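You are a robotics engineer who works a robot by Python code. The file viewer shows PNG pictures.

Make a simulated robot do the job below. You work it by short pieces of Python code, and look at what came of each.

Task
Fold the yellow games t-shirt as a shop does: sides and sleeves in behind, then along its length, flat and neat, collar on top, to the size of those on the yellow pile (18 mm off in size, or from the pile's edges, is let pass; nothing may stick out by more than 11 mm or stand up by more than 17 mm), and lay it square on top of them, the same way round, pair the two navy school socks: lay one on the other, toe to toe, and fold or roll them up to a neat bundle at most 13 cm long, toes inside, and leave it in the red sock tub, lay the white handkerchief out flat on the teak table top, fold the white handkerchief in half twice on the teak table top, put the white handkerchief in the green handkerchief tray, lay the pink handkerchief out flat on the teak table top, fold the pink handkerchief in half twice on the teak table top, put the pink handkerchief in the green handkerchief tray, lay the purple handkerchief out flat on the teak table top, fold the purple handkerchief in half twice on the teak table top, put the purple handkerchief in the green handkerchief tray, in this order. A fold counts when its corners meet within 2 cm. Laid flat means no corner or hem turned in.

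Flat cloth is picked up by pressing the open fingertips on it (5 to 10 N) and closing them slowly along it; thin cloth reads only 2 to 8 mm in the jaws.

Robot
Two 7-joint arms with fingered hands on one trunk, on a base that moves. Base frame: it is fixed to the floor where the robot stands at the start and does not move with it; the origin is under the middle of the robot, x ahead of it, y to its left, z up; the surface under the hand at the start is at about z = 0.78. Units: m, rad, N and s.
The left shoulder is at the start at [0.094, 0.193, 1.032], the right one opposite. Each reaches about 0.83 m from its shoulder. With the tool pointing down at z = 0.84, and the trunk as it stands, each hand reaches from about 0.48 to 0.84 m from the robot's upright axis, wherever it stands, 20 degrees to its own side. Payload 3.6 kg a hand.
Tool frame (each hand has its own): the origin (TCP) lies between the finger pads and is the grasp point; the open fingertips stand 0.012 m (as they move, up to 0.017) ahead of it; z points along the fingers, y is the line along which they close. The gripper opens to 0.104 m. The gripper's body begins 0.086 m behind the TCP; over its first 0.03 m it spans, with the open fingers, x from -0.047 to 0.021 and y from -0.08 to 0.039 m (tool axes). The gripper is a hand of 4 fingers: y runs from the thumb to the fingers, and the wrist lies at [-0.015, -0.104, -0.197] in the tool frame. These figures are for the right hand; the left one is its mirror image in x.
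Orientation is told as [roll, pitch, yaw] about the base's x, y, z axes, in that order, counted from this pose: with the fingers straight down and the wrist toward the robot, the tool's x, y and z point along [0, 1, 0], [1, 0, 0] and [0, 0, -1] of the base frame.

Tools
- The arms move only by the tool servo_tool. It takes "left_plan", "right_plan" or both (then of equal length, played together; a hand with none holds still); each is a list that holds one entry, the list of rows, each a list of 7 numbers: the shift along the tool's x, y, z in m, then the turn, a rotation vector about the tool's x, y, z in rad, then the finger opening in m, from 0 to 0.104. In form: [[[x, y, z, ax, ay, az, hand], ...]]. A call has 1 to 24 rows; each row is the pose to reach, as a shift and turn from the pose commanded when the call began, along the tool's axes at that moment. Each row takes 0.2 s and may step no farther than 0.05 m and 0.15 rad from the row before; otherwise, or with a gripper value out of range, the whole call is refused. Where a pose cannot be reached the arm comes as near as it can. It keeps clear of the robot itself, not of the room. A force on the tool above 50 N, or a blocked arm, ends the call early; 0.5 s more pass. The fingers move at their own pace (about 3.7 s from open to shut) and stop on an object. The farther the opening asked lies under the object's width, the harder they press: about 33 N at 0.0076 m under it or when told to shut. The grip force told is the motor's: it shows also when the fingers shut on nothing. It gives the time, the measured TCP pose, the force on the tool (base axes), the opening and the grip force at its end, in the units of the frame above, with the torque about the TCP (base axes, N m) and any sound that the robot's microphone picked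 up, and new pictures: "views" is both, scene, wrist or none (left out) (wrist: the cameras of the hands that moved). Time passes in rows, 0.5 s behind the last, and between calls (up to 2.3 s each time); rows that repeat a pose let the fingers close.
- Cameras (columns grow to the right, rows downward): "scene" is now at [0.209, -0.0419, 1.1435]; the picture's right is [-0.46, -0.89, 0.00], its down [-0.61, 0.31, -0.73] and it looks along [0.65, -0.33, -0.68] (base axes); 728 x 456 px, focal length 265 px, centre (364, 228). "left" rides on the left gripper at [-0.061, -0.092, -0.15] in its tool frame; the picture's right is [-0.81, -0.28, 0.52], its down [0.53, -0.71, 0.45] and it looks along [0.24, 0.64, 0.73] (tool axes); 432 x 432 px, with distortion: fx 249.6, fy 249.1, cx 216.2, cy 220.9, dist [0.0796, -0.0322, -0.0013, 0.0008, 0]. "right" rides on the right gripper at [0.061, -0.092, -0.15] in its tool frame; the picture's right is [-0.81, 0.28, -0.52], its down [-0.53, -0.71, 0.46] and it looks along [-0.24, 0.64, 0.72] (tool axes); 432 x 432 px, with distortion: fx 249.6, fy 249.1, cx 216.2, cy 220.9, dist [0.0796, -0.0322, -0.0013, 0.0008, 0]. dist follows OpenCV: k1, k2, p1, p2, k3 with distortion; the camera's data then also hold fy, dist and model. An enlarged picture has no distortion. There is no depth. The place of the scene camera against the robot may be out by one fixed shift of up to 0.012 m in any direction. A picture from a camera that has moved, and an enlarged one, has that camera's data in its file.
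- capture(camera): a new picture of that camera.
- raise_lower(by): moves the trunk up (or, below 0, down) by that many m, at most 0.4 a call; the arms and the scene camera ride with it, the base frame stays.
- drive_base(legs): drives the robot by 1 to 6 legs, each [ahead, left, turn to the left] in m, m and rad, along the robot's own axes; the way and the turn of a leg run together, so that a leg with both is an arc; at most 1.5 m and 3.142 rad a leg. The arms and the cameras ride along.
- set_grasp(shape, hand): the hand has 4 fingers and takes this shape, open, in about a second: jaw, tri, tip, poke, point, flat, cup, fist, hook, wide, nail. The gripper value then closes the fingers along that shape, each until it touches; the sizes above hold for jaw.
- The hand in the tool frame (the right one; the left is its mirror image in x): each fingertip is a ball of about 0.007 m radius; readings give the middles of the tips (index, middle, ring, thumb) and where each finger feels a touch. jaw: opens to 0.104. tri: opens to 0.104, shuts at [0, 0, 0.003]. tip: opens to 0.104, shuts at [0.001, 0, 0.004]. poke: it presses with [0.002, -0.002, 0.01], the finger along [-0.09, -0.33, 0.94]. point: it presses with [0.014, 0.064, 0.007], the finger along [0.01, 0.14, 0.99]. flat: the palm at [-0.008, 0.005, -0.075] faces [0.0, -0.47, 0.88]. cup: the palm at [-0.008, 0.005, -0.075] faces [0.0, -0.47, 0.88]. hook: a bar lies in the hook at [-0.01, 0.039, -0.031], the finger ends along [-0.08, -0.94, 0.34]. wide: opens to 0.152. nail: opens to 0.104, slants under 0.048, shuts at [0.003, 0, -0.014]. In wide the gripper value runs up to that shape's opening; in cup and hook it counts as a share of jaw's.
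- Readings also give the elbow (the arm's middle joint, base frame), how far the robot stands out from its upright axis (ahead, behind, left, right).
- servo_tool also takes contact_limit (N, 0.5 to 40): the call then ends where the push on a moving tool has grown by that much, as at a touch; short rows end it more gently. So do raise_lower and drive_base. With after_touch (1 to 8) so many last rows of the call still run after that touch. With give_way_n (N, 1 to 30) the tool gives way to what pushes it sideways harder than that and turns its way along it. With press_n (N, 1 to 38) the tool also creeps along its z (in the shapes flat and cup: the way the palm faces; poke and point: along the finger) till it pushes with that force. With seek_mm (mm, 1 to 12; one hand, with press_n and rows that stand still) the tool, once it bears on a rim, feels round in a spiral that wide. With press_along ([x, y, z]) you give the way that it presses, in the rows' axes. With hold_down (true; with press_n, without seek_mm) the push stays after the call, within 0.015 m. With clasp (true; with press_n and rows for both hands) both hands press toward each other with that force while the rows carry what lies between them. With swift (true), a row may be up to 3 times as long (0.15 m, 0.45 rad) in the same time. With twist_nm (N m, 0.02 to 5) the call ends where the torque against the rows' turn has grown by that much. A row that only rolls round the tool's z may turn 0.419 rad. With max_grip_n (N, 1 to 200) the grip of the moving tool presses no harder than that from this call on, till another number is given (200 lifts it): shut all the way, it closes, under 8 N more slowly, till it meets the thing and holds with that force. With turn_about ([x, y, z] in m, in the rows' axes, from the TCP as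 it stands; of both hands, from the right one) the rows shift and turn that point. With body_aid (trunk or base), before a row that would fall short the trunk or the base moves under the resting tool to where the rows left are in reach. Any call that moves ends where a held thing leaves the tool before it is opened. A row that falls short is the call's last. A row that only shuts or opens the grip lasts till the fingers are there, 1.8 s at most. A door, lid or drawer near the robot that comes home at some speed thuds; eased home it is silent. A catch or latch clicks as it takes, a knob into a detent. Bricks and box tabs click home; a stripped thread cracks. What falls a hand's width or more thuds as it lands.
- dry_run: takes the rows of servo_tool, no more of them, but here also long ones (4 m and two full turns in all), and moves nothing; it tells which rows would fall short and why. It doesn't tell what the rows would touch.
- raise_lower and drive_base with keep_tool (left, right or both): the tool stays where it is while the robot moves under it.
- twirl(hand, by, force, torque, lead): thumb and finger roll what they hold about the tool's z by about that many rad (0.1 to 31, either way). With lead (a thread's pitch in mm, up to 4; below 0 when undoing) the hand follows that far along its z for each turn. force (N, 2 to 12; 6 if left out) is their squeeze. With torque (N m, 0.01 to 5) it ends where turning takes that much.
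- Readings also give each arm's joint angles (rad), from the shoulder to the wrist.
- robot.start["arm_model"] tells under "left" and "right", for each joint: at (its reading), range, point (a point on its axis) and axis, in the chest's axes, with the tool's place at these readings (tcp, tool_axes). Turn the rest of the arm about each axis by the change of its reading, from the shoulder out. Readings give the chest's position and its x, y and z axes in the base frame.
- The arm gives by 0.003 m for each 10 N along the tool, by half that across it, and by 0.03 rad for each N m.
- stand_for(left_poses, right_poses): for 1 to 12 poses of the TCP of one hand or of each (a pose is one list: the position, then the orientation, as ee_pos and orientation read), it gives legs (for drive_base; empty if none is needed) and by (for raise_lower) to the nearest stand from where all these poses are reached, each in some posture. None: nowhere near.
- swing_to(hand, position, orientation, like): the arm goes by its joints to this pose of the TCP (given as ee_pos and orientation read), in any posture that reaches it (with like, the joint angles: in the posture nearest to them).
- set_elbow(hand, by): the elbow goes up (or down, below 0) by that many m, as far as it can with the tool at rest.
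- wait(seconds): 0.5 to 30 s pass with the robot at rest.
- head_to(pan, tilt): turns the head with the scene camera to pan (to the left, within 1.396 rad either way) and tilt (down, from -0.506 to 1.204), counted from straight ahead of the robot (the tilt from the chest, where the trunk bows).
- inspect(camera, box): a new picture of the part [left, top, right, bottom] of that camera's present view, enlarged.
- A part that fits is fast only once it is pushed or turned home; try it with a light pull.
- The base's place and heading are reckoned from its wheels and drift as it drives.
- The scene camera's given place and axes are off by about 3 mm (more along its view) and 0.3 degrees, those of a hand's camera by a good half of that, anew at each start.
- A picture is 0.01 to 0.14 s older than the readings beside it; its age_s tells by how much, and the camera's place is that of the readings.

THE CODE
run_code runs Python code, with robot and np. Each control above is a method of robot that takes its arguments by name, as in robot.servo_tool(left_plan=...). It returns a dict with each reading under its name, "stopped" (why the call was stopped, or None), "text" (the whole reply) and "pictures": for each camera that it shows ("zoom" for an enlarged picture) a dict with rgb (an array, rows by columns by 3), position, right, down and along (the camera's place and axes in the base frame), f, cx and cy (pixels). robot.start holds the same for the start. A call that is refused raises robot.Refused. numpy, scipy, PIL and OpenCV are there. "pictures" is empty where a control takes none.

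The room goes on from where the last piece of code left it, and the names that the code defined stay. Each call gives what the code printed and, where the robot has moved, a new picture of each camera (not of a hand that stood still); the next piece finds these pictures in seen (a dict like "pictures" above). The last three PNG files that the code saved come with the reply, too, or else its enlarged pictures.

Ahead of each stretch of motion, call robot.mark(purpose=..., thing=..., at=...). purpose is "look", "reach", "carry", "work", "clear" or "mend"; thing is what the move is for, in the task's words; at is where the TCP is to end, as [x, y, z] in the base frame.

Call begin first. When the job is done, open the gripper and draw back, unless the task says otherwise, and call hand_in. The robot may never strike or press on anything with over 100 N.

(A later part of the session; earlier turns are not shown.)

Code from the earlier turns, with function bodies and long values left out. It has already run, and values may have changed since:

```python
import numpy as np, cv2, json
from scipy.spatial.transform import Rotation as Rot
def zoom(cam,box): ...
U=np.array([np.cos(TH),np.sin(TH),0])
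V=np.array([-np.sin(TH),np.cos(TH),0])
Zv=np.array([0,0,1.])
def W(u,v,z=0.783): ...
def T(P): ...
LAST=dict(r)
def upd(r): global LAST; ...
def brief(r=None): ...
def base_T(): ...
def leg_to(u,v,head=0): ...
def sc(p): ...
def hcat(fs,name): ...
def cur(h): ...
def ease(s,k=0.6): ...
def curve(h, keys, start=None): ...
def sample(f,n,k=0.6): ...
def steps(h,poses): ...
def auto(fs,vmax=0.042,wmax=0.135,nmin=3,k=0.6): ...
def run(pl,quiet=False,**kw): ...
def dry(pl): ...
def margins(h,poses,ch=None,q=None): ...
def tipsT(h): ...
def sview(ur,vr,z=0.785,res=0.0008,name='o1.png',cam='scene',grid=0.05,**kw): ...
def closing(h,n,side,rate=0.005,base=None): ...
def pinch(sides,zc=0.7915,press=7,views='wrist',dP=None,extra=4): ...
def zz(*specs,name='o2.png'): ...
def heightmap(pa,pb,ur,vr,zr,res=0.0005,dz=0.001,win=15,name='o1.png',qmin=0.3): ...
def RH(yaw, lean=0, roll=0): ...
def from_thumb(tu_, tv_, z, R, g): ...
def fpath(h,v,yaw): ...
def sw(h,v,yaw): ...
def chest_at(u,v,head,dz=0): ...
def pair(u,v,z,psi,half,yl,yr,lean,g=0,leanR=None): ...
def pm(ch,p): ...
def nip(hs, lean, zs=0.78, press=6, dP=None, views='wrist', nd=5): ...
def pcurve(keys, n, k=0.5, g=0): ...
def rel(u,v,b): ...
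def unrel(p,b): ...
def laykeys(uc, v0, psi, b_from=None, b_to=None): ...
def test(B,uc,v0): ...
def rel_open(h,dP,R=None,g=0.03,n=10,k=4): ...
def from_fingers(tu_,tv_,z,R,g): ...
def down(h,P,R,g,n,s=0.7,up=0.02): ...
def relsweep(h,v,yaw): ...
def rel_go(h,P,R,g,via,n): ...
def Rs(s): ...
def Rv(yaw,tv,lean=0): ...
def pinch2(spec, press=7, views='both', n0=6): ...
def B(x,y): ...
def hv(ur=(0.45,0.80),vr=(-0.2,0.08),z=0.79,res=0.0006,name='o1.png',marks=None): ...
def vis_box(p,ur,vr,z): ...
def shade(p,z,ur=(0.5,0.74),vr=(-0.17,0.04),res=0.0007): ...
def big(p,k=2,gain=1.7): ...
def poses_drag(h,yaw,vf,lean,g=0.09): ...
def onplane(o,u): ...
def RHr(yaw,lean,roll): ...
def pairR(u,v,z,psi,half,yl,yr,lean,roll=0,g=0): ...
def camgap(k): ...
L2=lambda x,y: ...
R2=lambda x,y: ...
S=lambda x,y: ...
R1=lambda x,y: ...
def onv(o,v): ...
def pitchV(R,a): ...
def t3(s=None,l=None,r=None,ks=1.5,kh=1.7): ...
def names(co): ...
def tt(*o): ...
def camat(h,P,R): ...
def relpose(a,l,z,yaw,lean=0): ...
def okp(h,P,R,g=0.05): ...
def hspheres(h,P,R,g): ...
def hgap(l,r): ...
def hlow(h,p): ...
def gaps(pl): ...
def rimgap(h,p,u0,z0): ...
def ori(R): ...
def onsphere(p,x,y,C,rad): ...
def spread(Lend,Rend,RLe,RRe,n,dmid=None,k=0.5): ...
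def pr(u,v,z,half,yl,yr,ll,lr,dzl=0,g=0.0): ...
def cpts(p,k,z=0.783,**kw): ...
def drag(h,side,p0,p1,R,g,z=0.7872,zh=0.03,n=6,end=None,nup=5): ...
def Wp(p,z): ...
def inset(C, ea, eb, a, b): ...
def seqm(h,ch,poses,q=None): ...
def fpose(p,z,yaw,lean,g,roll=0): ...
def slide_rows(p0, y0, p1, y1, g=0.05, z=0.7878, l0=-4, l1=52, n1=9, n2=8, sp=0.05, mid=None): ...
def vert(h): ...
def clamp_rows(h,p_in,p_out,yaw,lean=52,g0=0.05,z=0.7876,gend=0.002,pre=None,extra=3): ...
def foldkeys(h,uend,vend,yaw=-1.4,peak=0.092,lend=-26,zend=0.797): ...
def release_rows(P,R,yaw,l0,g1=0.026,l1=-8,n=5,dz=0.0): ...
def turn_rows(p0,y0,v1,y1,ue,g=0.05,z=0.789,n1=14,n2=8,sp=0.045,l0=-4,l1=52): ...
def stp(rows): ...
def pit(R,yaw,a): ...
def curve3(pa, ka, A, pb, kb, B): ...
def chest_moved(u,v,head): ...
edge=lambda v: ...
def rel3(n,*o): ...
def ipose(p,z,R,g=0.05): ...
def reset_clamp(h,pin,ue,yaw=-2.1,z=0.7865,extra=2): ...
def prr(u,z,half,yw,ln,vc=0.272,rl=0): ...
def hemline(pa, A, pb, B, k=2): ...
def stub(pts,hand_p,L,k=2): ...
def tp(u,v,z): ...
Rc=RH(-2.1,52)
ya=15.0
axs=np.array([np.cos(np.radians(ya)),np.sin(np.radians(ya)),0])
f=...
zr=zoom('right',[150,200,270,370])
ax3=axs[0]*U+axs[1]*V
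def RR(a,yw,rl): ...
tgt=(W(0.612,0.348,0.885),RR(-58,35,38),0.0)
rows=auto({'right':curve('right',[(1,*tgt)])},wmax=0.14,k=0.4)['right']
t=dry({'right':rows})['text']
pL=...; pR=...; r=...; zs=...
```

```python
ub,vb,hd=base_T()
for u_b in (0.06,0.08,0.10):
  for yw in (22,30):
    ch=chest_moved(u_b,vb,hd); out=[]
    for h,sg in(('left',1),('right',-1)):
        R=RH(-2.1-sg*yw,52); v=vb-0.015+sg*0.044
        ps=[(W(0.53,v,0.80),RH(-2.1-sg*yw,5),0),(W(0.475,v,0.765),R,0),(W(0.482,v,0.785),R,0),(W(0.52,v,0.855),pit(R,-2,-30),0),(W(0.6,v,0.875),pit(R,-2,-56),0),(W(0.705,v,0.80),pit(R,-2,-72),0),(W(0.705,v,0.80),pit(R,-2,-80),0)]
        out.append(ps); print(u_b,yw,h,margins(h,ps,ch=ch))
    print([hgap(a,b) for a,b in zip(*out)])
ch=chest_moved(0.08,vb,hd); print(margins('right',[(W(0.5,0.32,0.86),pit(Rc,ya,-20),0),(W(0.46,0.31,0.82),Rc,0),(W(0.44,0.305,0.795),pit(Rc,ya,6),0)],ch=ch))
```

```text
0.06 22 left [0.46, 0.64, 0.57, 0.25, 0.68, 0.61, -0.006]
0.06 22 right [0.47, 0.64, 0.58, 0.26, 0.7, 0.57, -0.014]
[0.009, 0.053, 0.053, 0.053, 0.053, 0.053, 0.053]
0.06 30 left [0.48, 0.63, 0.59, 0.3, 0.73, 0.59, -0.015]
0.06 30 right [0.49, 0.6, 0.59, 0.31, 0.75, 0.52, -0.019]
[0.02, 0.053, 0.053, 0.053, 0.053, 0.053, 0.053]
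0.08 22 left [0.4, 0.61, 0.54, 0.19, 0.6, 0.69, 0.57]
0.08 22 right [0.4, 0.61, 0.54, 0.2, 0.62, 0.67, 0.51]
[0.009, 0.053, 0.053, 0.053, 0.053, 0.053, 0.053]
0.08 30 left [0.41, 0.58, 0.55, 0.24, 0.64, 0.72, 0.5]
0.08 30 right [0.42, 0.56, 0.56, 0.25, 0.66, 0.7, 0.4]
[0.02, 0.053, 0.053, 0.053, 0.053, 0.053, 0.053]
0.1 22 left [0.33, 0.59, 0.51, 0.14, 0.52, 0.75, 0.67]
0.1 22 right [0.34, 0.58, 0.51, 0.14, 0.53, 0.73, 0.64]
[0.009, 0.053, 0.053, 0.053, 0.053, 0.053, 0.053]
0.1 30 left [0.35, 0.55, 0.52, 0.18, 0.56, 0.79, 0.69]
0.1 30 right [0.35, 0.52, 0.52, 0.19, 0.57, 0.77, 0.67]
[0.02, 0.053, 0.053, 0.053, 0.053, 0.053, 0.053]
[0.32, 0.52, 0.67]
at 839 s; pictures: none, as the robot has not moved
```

```python
K=[(0.3,W(0.57,0.338,0.888),RR(-32,12,12),0),(0.55,W(0.51,0.325,0.875),RR(-10,4,0),0),(0.8,W(0.455,0.312,0.835),RR(2,4,-6),0),(1,W(0.438,0.308,0.795),RR(4,4,-10),0)]
rows=auto({'right':curve('right',K)},vmax=0.025,wmax=0.14,k=0.4)['right']; print(len(rows),margins('right',rows),[rimgap('right',p,edge(0.31),0.78) for p in rows[-4:]]); t=dry({'right':rows})['text']
if t.startswith('every'):
    robot.mark(purpose='mend',thing='pink handkerchief',at=[float(x) for x in rows[-1][0]])
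    r=run({'right':rows},views='wrist'); pR=r['pictures']['right']
    big(pR,2,1.4).save('o2.png'); sview((0.38,0.80),(0.16,0.52),z=0.784,res=0.0005,name='o1.png',grid=0.02)
```

```text
17 [0.59, 0.51, 0.43, 0.36, 0.3, 0.26, 0.23, 0.23, 0.26, 0.29, 0.33, 0.39, 0.45, 0.5, 0.54, 0.58, 0.62] [0.047, 0.046, 0.043, 0.04]
every row is in reach
right fingertips at the last pose, as now bent (base frame): [[0.52, 0.185, 0.81], [0.502, 0.171, 0.794], [0.498, 0.154, 0.803], [0.511, 0.188, 0.801]]
t 843.0 stopped None
  left T [0.6546 0.6489 0.9408] ori [  0.   -0.2 -15.2] F [0.3, -0.2, 0.2] open 0.0493 grip 0.0 q [1.066, 1.189, -0.468, 1.833, 1.166, -1.155, 0.213]
  right T [0.4378 0.3082 0.7942] ori [-15.6 -56.9  15. ] F [-0.4, -0.5, -0.3] open 0.0014 grip 33.0 q [0.592, 0.475, -1.583, 1.89, -1.562, -1.497, 1.585]
  > right joints allow a turn about the tool's z of: [1.571, -4.363]
  err right [-0.0002  0.0002 -0.0008] 0.005
at 843 s; pictures: scene, right, o2.png, o1.png
```

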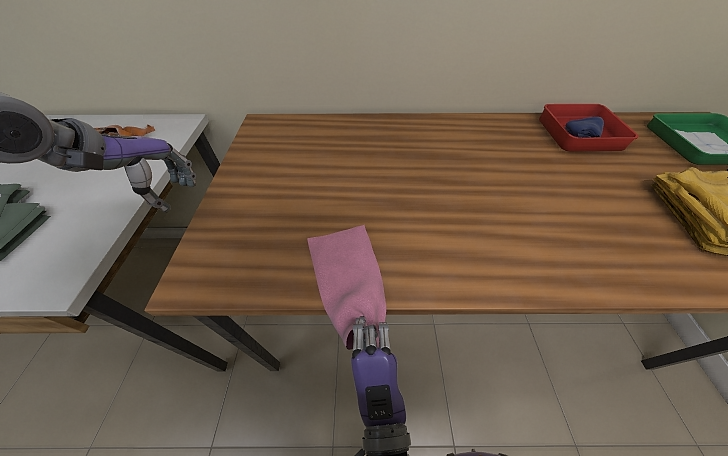

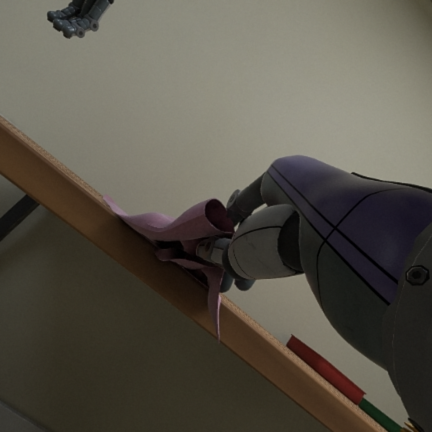

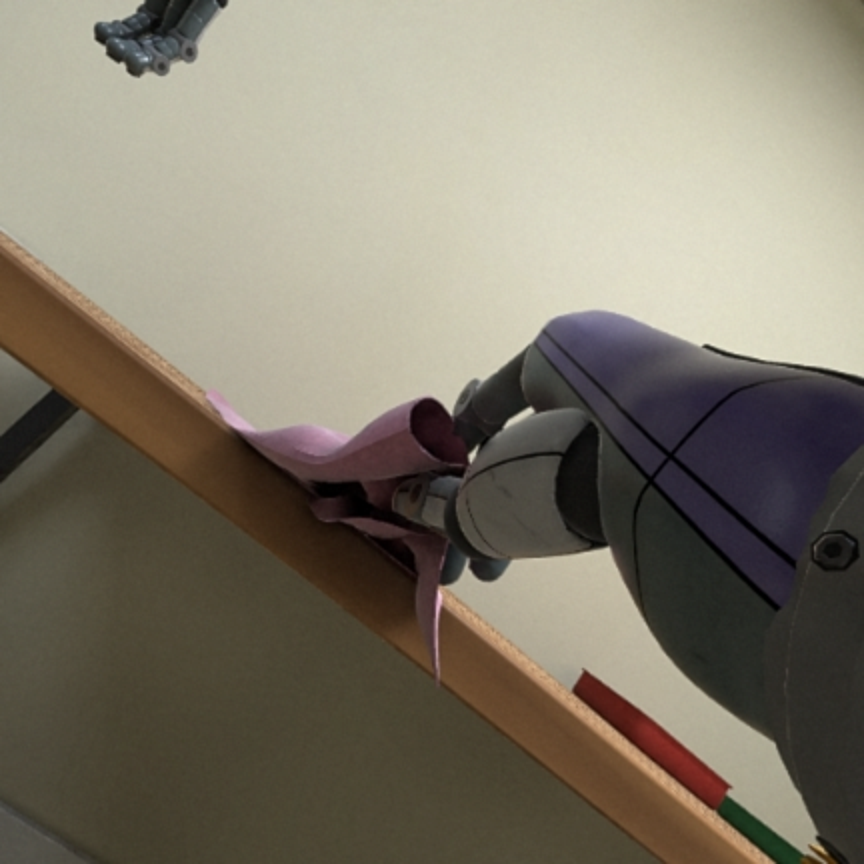

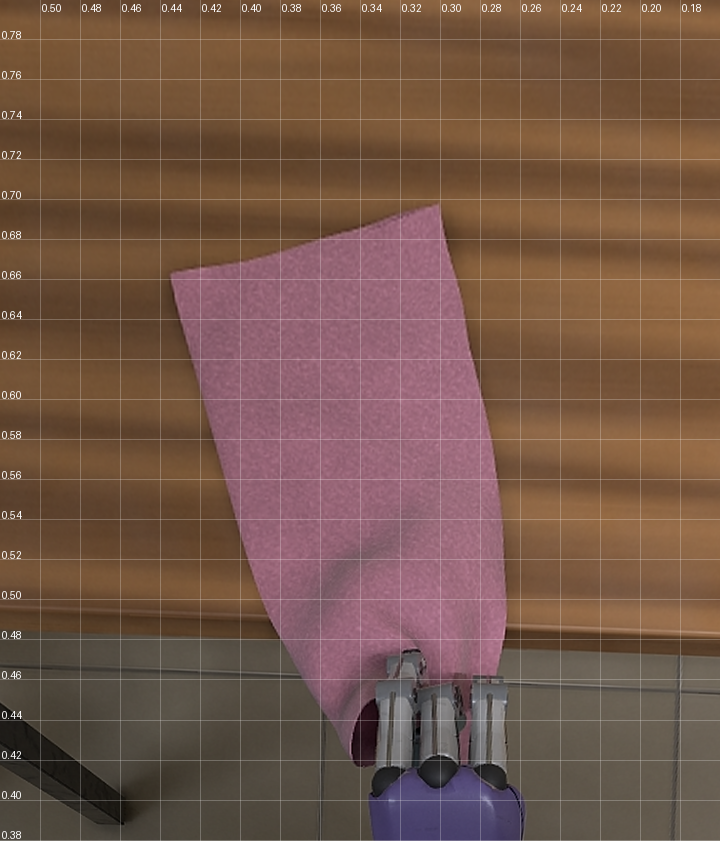

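```python
import inspect as _insp
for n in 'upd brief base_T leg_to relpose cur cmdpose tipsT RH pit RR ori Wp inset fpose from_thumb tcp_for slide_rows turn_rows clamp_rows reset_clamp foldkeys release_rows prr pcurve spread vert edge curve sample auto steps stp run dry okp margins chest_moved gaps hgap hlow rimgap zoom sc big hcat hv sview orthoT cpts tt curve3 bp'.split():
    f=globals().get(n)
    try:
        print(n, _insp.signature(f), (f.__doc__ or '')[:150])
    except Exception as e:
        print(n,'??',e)
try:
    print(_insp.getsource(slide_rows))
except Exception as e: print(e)
p=robot.capture(camera='scene')['pictures']['scene']
pr=robot.capture(camera='right')['pictures']['right']
big(pr,2,1.0).save('r.png')
from PIL import Image
Image.fromarray(p['rgb']).resize((1456,912)).save('s.png')
```

```text
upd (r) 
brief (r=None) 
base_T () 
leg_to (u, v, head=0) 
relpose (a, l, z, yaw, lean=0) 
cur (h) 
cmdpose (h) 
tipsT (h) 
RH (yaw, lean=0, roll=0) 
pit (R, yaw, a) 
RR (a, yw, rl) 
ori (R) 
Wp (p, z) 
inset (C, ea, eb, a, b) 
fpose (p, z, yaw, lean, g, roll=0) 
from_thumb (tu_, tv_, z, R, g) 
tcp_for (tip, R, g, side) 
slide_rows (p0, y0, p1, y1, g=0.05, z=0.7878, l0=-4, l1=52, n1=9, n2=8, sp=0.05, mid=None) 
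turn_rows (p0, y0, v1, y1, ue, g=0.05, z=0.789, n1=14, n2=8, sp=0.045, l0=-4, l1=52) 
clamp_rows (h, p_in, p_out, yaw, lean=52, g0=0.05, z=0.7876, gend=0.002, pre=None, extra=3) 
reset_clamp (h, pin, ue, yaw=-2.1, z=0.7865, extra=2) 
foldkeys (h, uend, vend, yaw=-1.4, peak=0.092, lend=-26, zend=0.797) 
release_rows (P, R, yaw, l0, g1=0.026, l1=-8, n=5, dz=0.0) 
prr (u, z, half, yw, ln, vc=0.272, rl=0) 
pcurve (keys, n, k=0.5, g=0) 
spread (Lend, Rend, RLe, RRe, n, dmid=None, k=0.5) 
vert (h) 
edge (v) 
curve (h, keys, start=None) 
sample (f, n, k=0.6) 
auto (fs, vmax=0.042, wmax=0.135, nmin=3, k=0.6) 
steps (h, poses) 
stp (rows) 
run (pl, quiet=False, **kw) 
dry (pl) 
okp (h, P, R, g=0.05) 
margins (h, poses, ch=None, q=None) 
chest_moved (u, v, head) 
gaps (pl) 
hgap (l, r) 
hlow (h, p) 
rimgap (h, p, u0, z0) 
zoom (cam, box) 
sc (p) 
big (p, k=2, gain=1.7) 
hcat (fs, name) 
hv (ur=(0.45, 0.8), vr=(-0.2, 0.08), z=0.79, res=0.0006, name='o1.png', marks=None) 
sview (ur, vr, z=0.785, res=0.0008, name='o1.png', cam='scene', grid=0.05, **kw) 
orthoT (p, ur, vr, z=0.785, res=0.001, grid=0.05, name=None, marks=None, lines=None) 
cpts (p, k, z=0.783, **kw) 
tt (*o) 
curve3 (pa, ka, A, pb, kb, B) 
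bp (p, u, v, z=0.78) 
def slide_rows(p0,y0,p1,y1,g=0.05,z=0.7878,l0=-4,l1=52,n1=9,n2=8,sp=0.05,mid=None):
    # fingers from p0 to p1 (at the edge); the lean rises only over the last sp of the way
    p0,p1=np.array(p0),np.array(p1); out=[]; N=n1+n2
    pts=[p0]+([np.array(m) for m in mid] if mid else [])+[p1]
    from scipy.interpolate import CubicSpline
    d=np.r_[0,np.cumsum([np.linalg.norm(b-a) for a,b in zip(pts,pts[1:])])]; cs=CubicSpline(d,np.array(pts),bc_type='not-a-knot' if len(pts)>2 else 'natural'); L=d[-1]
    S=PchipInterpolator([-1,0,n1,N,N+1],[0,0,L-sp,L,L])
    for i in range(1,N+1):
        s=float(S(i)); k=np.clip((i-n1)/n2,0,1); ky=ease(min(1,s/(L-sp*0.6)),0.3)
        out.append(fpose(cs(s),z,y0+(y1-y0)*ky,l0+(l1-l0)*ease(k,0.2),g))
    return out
at 843 s; pictures: r.png, s.png
```

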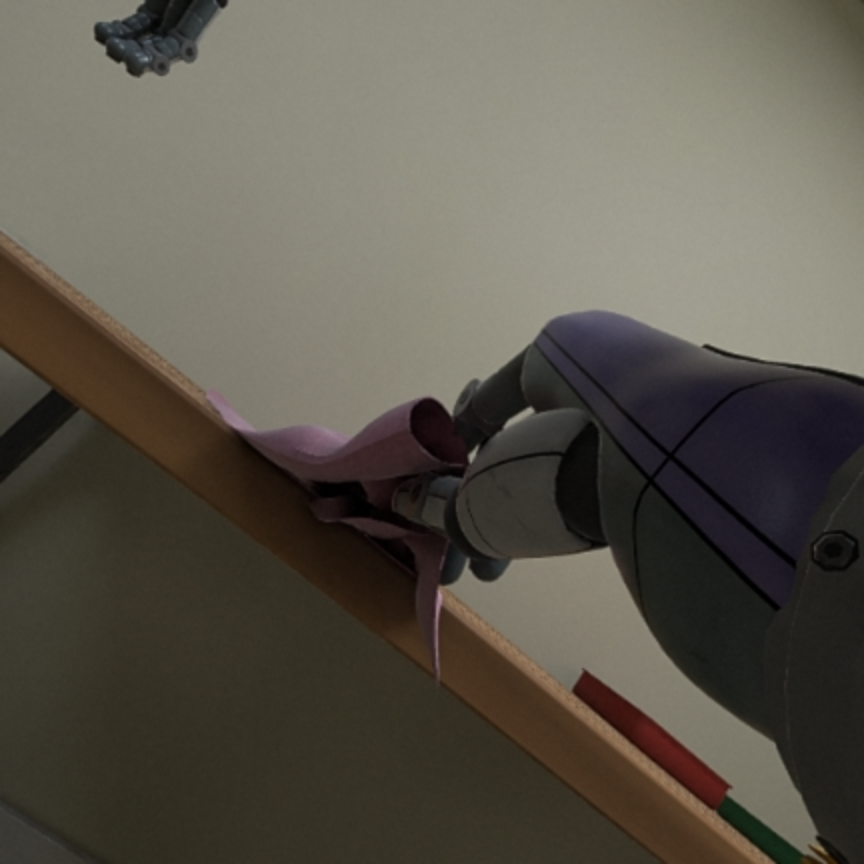

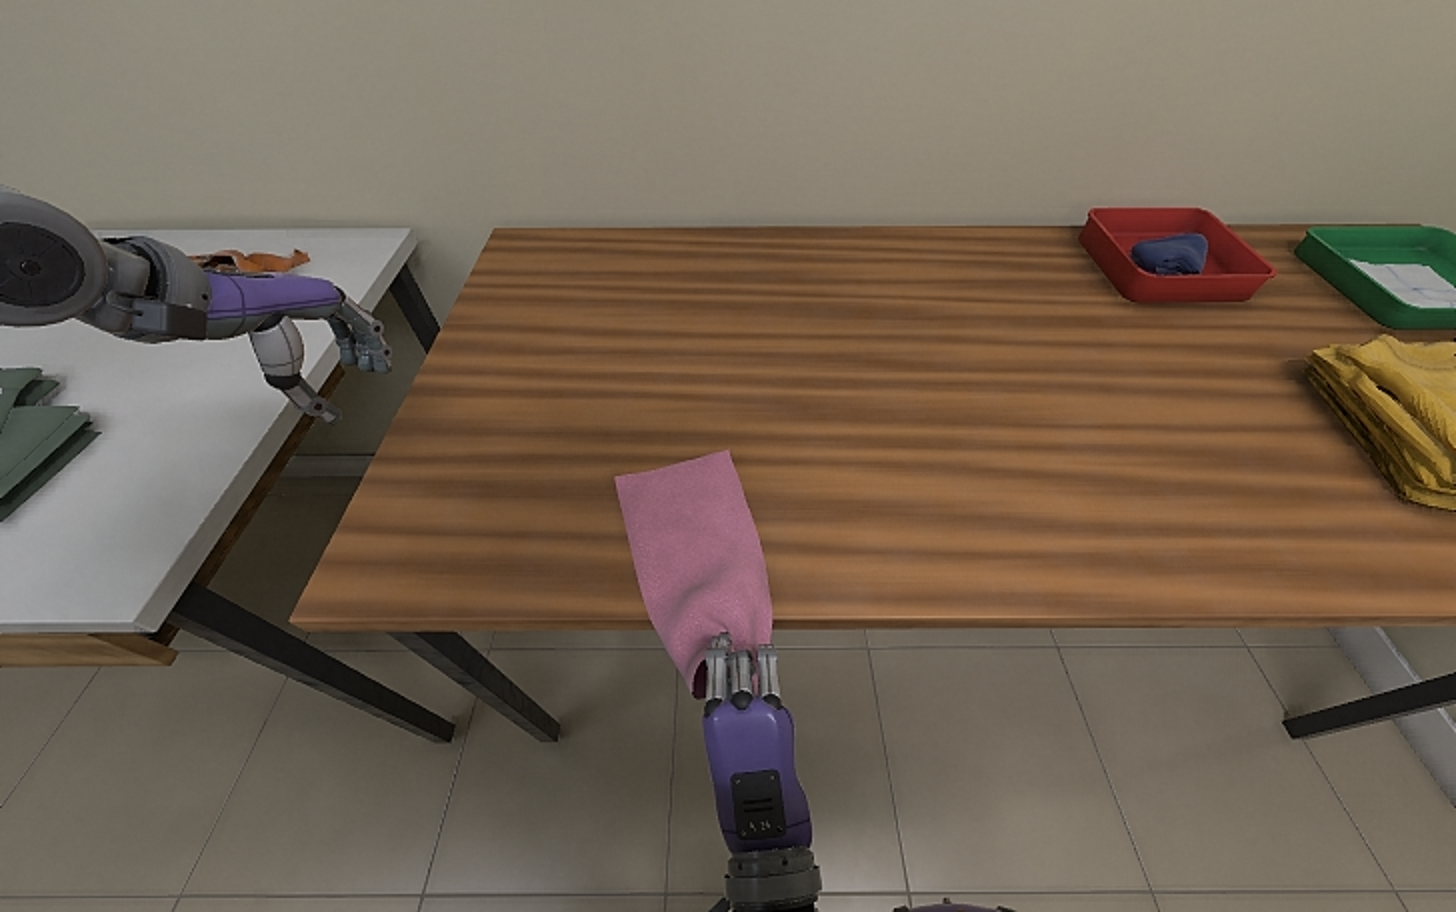

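```python
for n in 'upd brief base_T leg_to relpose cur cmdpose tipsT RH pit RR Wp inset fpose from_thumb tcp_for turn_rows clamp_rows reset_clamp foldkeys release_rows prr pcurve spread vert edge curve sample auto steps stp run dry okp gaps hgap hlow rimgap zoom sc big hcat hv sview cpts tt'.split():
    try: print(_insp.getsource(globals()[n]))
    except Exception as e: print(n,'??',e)
z=zoom('right',[120,180,260,320]); 
print(type(z))
```

```text
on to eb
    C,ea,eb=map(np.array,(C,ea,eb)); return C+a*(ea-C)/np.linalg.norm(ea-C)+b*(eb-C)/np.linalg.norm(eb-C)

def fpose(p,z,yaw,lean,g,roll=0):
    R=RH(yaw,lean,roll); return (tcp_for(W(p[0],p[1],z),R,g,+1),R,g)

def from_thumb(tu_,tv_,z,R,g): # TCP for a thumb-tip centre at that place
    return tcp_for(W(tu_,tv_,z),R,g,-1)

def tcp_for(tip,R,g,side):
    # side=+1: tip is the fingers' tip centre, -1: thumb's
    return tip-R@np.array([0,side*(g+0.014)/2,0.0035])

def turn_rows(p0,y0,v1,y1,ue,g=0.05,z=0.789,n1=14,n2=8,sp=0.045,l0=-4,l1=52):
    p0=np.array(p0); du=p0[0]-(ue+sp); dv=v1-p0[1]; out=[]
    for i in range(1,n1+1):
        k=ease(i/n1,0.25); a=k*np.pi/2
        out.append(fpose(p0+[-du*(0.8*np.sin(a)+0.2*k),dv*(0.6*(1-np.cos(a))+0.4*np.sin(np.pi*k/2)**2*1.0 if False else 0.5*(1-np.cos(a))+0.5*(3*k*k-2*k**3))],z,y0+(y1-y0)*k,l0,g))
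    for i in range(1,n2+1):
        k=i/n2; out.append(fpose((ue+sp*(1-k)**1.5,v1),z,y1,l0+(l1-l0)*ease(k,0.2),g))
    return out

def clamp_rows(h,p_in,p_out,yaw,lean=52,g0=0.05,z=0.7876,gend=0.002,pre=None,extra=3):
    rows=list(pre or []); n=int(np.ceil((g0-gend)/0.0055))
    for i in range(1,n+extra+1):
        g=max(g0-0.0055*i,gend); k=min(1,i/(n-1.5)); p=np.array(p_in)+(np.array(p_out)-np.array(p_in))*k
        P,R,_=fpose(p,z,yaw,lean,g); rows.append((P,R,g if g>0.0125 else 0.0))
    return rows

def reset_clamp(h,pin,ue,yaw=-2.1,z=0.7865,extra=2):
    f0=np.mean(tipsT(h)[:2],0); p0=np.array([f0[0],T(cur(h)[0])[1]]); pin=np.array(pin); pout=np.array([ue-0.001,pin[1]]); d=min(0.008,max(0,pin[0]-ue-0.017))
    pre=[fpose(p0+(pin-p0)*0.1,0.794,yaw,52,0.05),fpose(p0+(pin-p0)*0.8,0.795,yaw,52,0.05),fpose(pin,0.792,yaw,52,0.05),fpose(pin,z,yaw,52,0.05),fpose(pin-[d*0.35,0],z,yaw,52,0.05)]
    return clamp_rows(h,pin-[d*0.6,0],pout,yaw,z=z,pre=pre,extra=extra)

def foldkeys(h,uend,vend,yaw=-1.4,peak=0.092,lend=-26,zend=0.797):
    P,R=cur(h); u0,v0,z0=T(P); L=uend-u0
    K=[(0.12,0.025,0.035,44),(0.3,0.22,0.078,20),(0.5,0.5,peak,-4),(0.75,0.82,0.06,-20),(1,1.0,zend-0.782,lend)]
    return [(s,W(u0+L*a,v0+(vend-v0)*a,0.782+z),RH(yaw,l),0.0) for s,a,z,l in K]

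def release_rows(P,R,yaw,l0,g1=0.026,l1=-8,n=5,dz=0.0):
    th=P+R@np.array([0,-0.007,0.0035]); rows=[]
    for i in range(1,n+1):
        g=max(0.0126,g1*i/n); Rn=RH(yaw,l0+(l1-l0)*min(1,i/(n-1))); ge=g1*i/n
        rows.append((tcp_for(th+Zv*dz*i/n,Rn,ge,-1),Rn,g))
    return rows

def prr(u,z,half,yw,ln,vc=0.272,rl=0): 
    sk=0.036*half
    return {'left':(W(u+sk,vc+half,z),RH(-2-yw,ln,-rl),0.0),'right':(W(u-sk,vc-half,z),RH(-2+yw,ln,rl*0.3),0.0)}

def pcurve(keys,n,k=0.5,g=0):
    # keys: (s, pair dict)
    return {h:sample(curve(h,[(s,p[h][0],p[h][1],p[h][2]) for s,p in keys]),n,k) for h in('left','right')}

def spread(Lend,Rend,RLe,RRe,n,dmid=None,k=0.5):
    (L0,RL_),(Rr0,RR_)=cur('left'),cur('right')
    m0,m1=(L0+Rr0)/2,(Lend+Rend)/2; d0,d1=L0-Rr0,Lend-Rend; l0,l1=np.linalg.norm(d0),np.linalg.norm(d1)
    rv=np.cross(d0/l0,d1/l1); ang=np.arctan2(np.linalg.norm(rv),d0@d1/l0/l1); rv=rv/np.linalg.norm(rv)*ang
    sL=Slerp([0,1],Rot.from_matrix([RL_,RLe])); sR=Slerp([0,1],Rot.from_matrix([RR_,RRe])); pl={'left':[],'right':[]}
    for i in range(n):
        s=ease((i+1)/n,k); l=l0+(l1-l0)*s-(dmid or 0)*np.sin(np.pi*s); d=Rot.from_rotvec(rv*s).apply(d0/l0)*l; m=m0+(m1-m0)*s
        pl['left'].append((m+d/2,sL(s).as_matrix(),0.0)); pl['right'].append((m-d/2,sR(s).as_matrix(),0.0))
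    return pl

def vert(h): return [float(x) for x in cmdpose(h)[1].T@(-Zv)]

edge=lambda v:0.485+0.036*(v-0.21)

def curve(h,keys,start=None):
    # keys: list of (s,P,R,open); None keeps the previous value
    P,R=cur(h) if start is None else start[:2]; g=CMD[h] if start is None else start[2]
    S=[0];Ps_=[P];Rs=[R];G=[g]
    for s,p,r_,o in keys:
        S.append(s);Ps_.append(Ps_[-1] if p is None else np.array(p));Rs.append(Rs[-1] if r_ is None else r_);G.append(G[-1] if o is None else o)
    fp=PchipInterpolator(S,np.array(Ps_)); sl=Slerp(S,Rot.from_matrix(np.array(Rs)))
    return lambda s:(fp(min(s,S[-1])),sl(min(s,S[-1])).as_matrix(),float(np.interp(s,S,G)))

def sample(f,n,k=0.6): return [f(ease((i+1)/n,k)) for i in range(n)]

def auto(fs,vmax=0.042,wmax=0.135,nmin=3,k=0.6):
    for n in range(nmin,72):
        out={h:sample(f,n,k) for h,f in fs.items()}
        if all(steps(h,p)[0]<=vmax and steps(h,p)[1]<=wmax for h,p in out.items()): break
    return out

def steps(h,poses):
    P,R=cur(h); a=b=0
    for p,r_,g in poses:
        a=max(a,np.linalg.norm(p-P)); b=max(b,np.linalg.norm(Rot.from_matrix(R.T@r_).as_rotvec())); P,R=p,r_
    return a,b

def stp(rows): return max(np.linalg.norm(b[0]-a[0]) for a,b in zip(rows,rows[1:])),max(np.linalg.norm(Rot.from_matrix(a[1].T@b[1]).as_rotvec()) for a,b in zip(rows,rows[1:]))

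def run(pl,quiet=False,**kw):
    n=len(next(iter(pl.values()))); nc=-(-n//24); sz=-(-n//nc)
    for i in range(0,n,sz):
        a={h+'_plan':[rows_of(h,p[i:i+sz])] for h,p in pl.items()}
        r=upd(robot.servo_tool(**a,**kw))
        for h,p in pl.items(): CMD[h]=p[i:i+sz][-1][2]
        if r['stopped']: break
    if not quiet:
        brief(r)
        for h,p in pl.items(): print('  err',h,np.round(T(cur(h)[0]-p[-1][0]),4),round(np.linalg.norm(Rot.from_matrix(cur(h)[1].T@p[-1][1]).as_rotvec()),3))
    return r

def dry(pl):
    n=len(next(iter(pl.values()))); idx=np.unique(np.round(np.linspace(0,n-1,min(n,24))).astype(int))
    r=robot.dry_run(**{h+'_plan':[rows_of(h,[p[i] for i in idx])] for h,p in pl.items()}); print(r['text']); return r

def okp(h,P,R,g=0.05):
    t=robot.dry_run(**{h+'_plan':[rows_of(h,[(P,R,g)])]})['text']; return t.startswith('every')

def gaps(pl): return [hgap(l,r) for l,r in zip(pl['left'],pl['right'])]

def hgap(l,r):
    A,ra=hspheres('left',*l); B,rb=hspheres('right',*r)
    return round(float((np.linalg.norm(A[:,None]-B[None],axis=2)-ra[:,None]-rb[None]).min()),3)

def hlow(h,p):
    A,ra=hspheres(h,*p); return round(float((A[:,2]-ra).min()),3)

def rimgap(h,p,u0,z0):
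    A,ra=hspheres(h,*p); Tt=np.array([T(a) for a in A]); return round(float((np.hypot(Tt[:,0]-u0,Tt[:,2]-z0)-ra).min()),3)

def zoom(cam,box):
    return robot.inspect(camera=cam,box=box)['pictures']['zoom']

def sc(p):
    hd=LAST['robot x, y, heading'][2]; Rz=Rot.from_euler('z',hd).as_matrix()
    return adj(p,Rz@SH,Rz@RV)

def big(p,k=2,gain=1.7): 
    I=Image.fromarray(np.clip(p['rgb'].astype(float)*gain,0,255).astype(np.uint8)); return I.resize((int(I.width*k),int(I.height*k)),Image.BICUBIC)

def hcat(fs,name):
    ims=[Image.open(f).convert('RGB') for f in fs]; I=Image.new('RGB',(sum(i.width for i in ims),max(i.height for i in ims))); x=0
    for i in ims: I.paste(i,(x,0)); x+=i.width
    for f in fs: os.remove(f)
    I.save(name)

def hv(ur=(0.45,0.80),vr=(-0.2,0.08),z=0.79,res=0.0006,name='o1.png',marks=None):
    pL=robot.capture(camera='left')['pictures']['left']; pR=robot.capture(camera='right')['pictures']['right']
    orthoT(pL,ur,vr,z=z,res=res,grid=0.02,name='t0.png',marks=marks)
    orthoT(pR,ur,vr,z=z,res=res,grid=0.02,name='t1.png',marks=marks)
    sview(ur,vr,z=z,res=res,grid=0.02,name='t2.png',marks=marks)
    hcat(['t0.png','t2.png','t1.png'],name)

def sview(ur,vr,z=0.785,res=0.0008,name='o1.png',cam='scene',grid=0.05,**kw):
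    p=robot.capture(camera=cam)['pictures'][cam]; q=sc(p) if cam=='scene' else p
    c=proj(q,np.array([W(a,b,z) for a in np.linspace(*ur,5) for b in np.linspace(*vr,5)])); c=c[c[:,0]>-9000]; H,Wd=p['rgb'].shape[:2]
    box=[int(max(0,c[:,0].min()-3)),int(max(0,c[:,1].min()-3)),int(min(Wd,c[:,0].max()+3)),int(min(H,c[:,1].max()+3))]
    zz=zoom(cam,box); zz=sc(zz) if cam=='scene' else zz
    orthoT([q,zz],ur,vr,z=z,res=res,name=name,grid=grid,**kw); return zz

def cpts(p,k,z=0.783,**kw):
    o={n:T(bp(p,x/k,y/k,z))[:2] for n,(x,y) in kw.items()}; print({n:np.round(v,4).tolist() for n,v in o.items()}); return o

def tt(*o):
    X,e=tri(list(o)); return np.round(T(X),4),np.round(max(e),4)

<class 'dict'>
at 843 s; pictures: 1657_zoom.png
```

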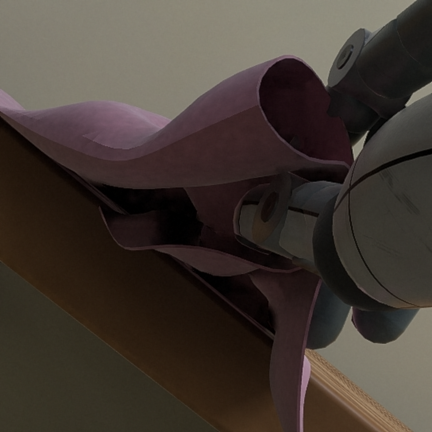

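```python
I=big(z,2.4,2.2).rotate(38,expand=False); I.save('z.png')
print(np.round(tipsT('right'),4)); print(T(cur('right')[0]))
zs=sview((0.38,0.74),(0.2,0.5),z=0.785,res=0.0005,grid=0.02)
print(LAST.keys())
```

```text
[[0.4527 0.3183 0.8099]
 [0.4326 0.2973 0.7908]
 [0.4382 0.282  0.802 ]
 [0.4428 0.3182 0.8026]]
[0.43784829 0.30819936 0.7942    ]
dict_keys(['stopped', 'text', 'time_s', 'left_ee_pos', 'left_orientation', 'left_contact_force', 'left_ft_torque', 'left_opening', 'left_gripper_force', 'left_shape', 'left_fingertips', 'left_joint angles', 'left_elbow', 'right_ee_pos', 'right_orientation', 'right_contact_force', 'right_ft_torque', 'right_opening', 'right_gripper_force', 'right_shape', 'right_fingertips', 'right_joint angles', 'right_elbow', 'trunk travel left (down, up)', 'robot x, y, heading', 'stands out', 'chest position', 'chest axes', 'head pan, tilt', 'cut short', 'pictures', "left joints allow a turn about the tool's z of", "right joints allow a turn about the tool's z of", 'left_mean force', 'right_mean force', 'stopped in row 9 (left hand)', 'right_touch', 'stopped in row 9 (right hand)', 'left_touch'])
at 843 s; pictures: z.png, o1.png
```

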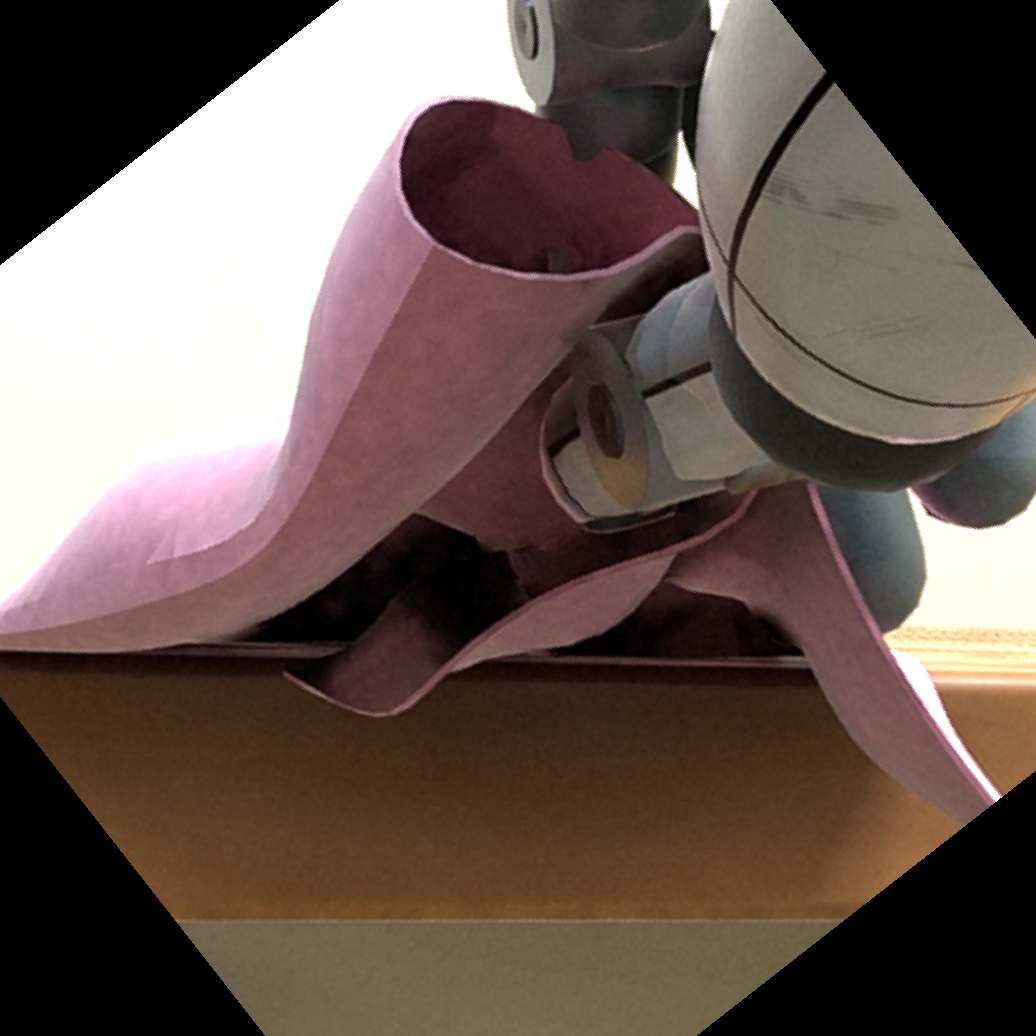

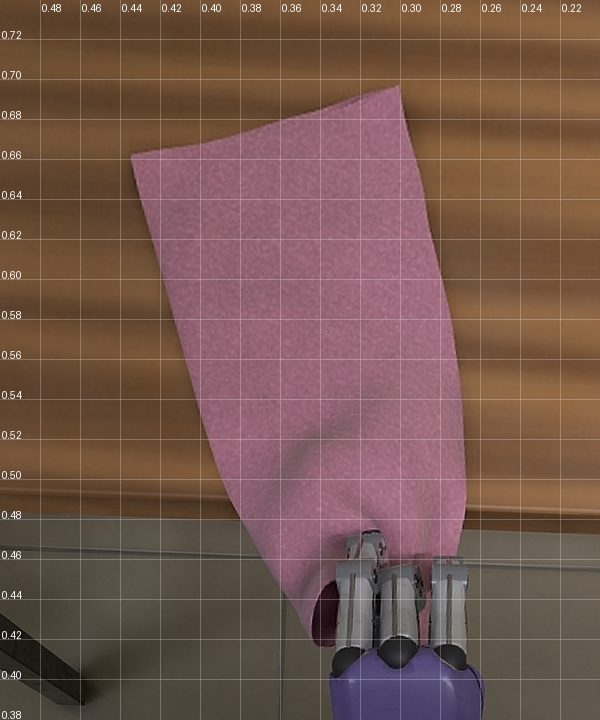

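```python
Pr,Rr=cur('right')
Rend=Rot.from_rotvec(Zv*np.radians(-4)).as_matrix()@Rr
fr=curve('right',[(1,W(0.422,0.332,0.818),Rend,0.0)])
Pl,Rl,_=fpose((0.635,0.37),0.835,-14,-4,0.05)
fl=curve('left',[(0.5,(cur('left')[0]+Pl)/2+Zv*0.02,RH(-15,-2),0.05),(1,Pl,Rl,0.05)])
pl=auto({'left':fl,'right':fr})
print(len(pl['left']),min(gaps(pl))); r=dry(pl)
```

```text
10 0.123
every row is in reach
left fingertips at the last pose, as now bent (base frame): [[0.708, 0.18, 0.835], [0.717, 0.195, 0.834], [0.726, 0.209, 0.838], [0.655, 0.217, 0.84]]
right fingertips at the last pose, as now bent (base frame): [[0.512, 0.211, 0.834], [0.487, 0.198, 0.815], [0.487, 0.181, 0.826], [0.503, 0.215, 0.827]]
at 843 s; pictures: scene
```

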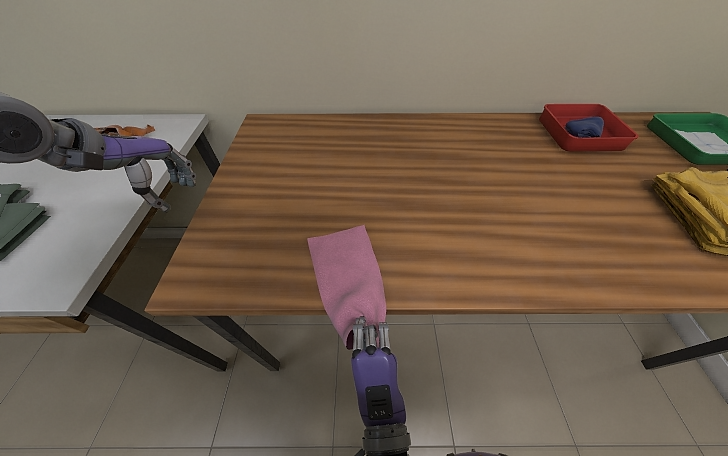

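```python
robot.mark(purpose='mend',thing='pink handkerchief',at=[float(x) for x in pl['right'][-1][0]])
r=run(pl)
z=zoom('right',[110,170,270,330]); big(z,2.2,2.2).rotate(38).save('z.png')
zs=sview((0.38,0.74),(0.2,0.5),z=0.785,res=0.0005,grid=0.02)
```

```text
t 845.5 stopped None
  left T [0.6045 0.3775 0.8408] ori [  0.2   3.8 -13.8] F [0.1, -0.2, 0.1] open 0.0493 grip 0.0 q [1.131, 0.562, -0.901, 2.019, 0.463, -1.517, 0.803]
  right T [0.4221 0.3323 0.8181] ori [-15.8 -57.3  11.2] F [-0.4, -0.5, -0.5] open 0.0014 grip 32.7 q [0.539, 0.368, -1.576, 1.904, -1.606, -1.564, 1.457]
  > left joints allow a turn about the tool's z of: [3.665, -0.698]
  > right joints allow a turn about the tool's z of: [1.047, -4.189]
  err left [ 0.0002 -0.0002  0.0001] 0.006
  err right [0.0001 0.0003 0.0001] 0.007
at 845 s; pictures: scene, right, left, z.png, o1.png
```

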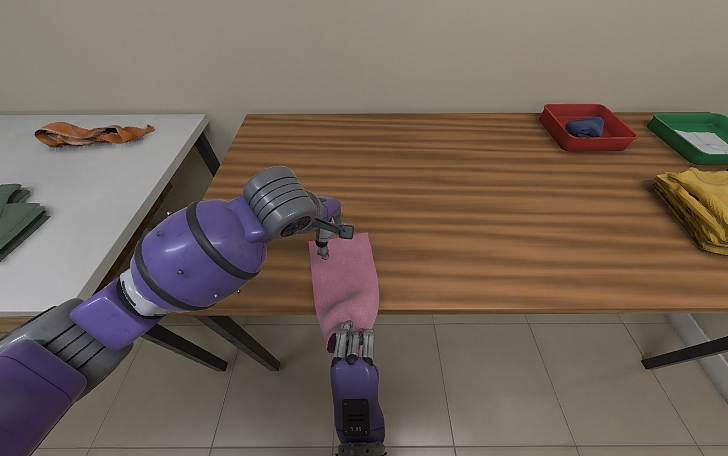

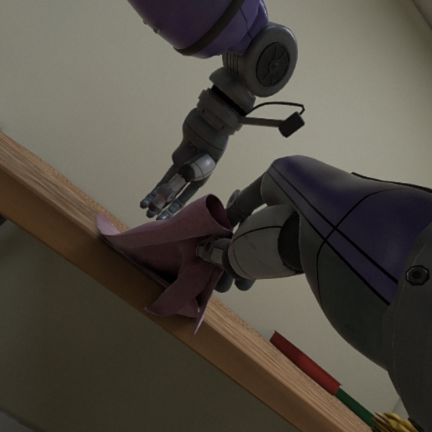

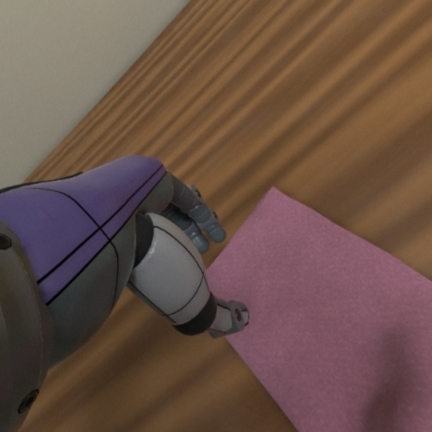

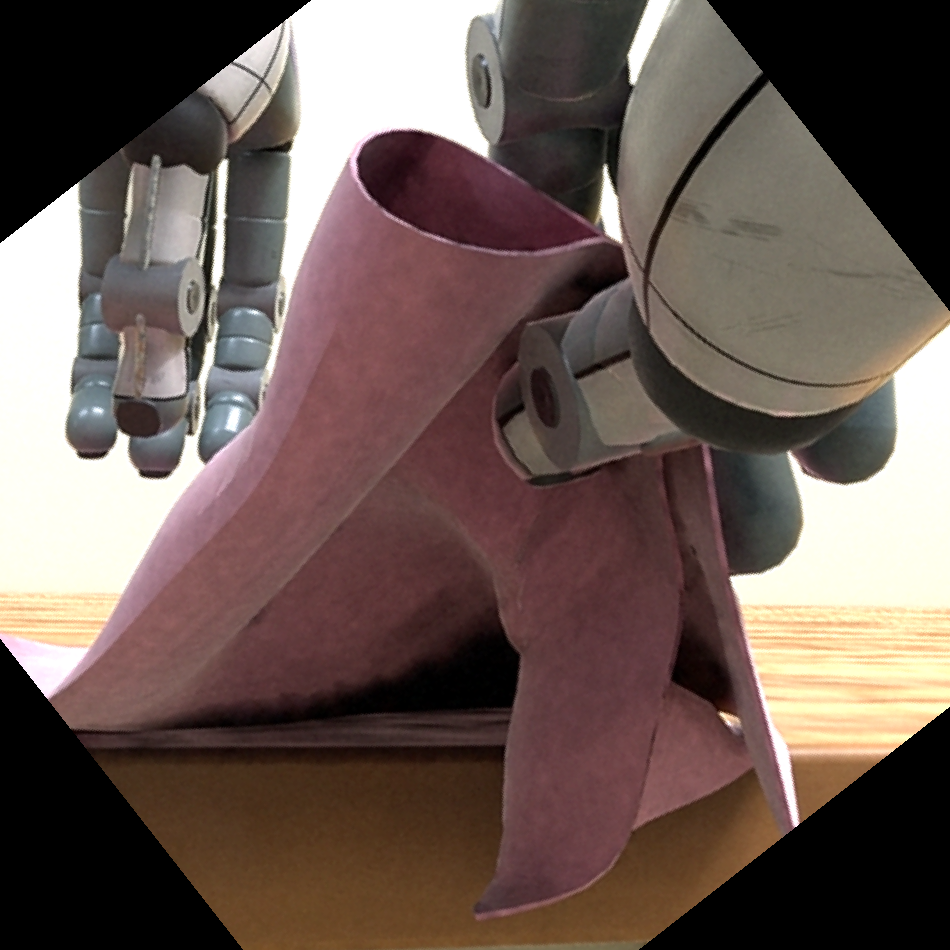

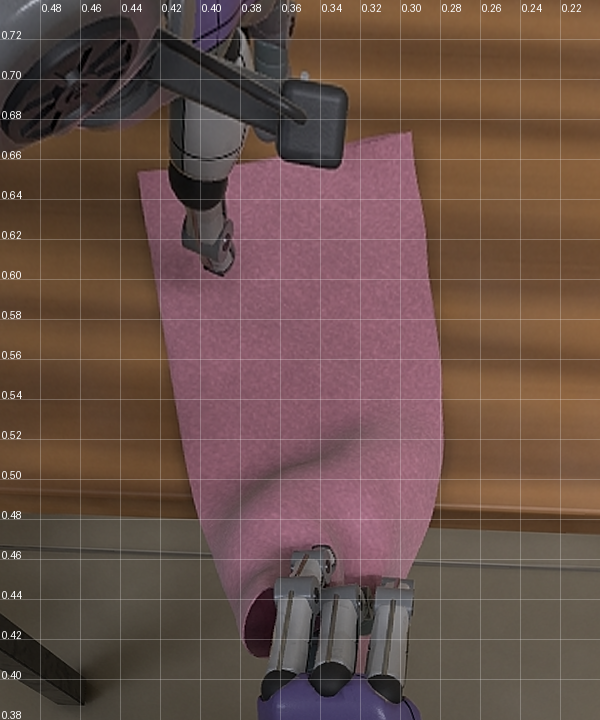

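```python
Pr,Rr=cur('right')
p0=np.array([0.612,0.359])
fl=curve('left',[(0.7,*fpose(p0,0.80,-14,-4,0.05)),(1,*fpose(p0,0.7872,-14,-4,0.05))])
fr=curve('right',[(1,W(0.424,0.334,0.797),Rr,0.0)])
pl={'left':sample(fl,5),'right':sample(fr,5)}
robot.mark(purpose='mend',thing='pink handkerchief',at=[float(x) for x in pl['left'][-1][0]])
r=run(pl); print(np.round(tipsT('left'),4))
```

```text
t 846.8 stopped None
  left T [0.5817 0.3662 0.7946] ori [ -0.3   3.9 -14.2] F [0.2, -0.3, 4.0] open 0.0493 grip 0.1 q [1.03, 0.553, -0.951, 2.005, 0.358, -1.431, 0.838]
  right T [0.4235 0.334  0.7972] ori [-15.9 -57.3  11.3] F [-0.6, -0.2, -0.2] open 0.0014 grip 32.8 q [0.536, 0.351, -1.571, 1.817, -1.609, -1.56, 1.527]
  > left joints allow a turn about the tool's z of: [3.665, -0.873]
  > right joints allow a turn about the tool's z of: [1.047, -4.189]
  err left [ 0.0005 -0.0004  0.0017] 0.006
  err right [-0.0005 -0.      0.0002] 0.001
[[0.611  0.3534 0.7883]
 [0.6153 0.369  0.7883]
 [0.6202 0.3859 0.792 ]
 [0.5498 0.3746 0.7939]]
at 847 s; pictures: scene, right, left
```

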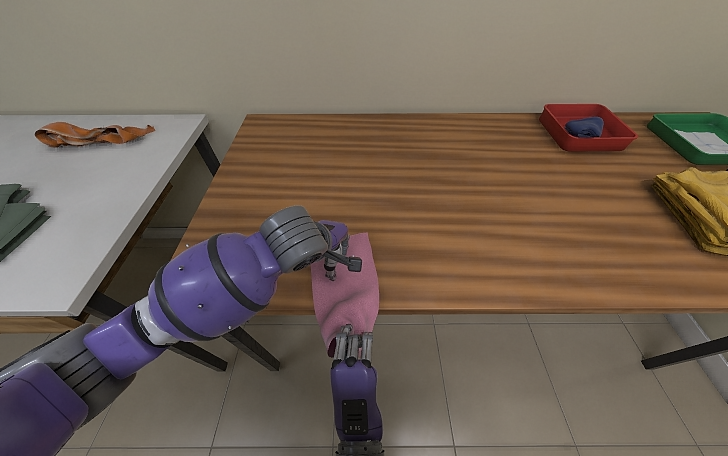

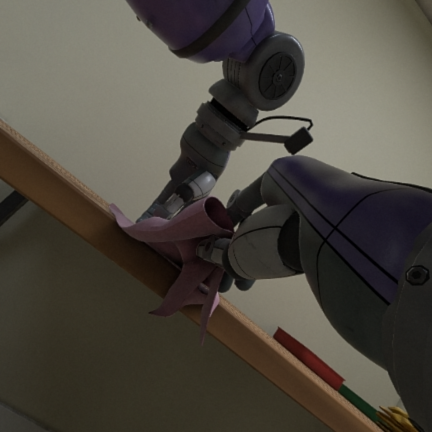

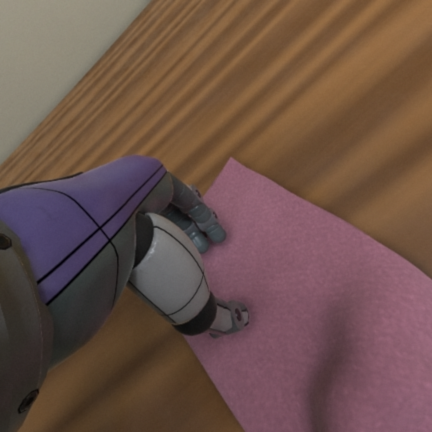

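```python
Pr,Rr=cur('right')
fr=curve('right',[(0.4,W(0.42,0.333,0.793),Rr,0.022),(1,W(0.392,0.315,0.795),RH(14,52),0.05)])
R_=sample(fr,10,0.3)
L_=[fpose(p0+np.array([0.02,-0.008])*ease(np.clip((i-5)/4,0,1),0.5),0.7868,-14,-4,0.05) for i in range(10)]
pl={'left':L_,'right':R_}
print(min(gaps(pl))); r=dry(pl)
if r['text'].startswith('every'):
    robot.mark(purpose='clear',thing='pink handkerchief',at=[float(x) for x in pl['right'][-1][0]])
    r=run(pl)
    z=zoom('right',[90,150,290,350]); big(z,2.2,2.0).rotate(30).save('z.png')
    zs=sview((0.38,0.74),(0.2,0.5),z=0.785,res=0.0005,grid=0.02)
```

```text
0.09
every row is in reach
left fingertips at the last pose, as now bent (base frame): [[0.7, 0.163, 0.786], [0.708, 0.178, 0.786], [0.717, 0.192, 0.79], [0.646, 0.2, 0.791]]
right fingertips at the last pose, as now bent (base frame): [[0.479, 0.204, 0.81], [0.456, 0.188, 0.791], [0.461, 0.171, 0.799], [0.468, 0.207, 0.805]]
t 849.4 stopped None
  left T [0.6009 0.3584 0.7943] ori [ -0.3   3.8 -14.2] F [-1.5, 0.9, 6.3] open 0.0488 grip 0.0 q [1.066, 0.51, -0.948, 1.929, 0.367, -1.414, 0.81]
  right T [0.392  0.3145 0.7956] ori [  0.1 -51.8  13.9] F [-0.6, -0.4, -0.4] open 0.0469 grip 0.1 q [0.586, 0.627, -1.674, 2.059, -1.536, -1.365, 1.716]
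  > left joints allow a turn about the tool's z of: [3.491, -1.396]
  > right joints allow a turn about the tool's z of: [1.047, -4.363]
  err left [-0.0004 -0.0003  0.0018] 0.007
  err right [-0.     -0.0005  0.0006] 0.004
at 850 s; pictures: scene, right, left, z.png, o1.png
```

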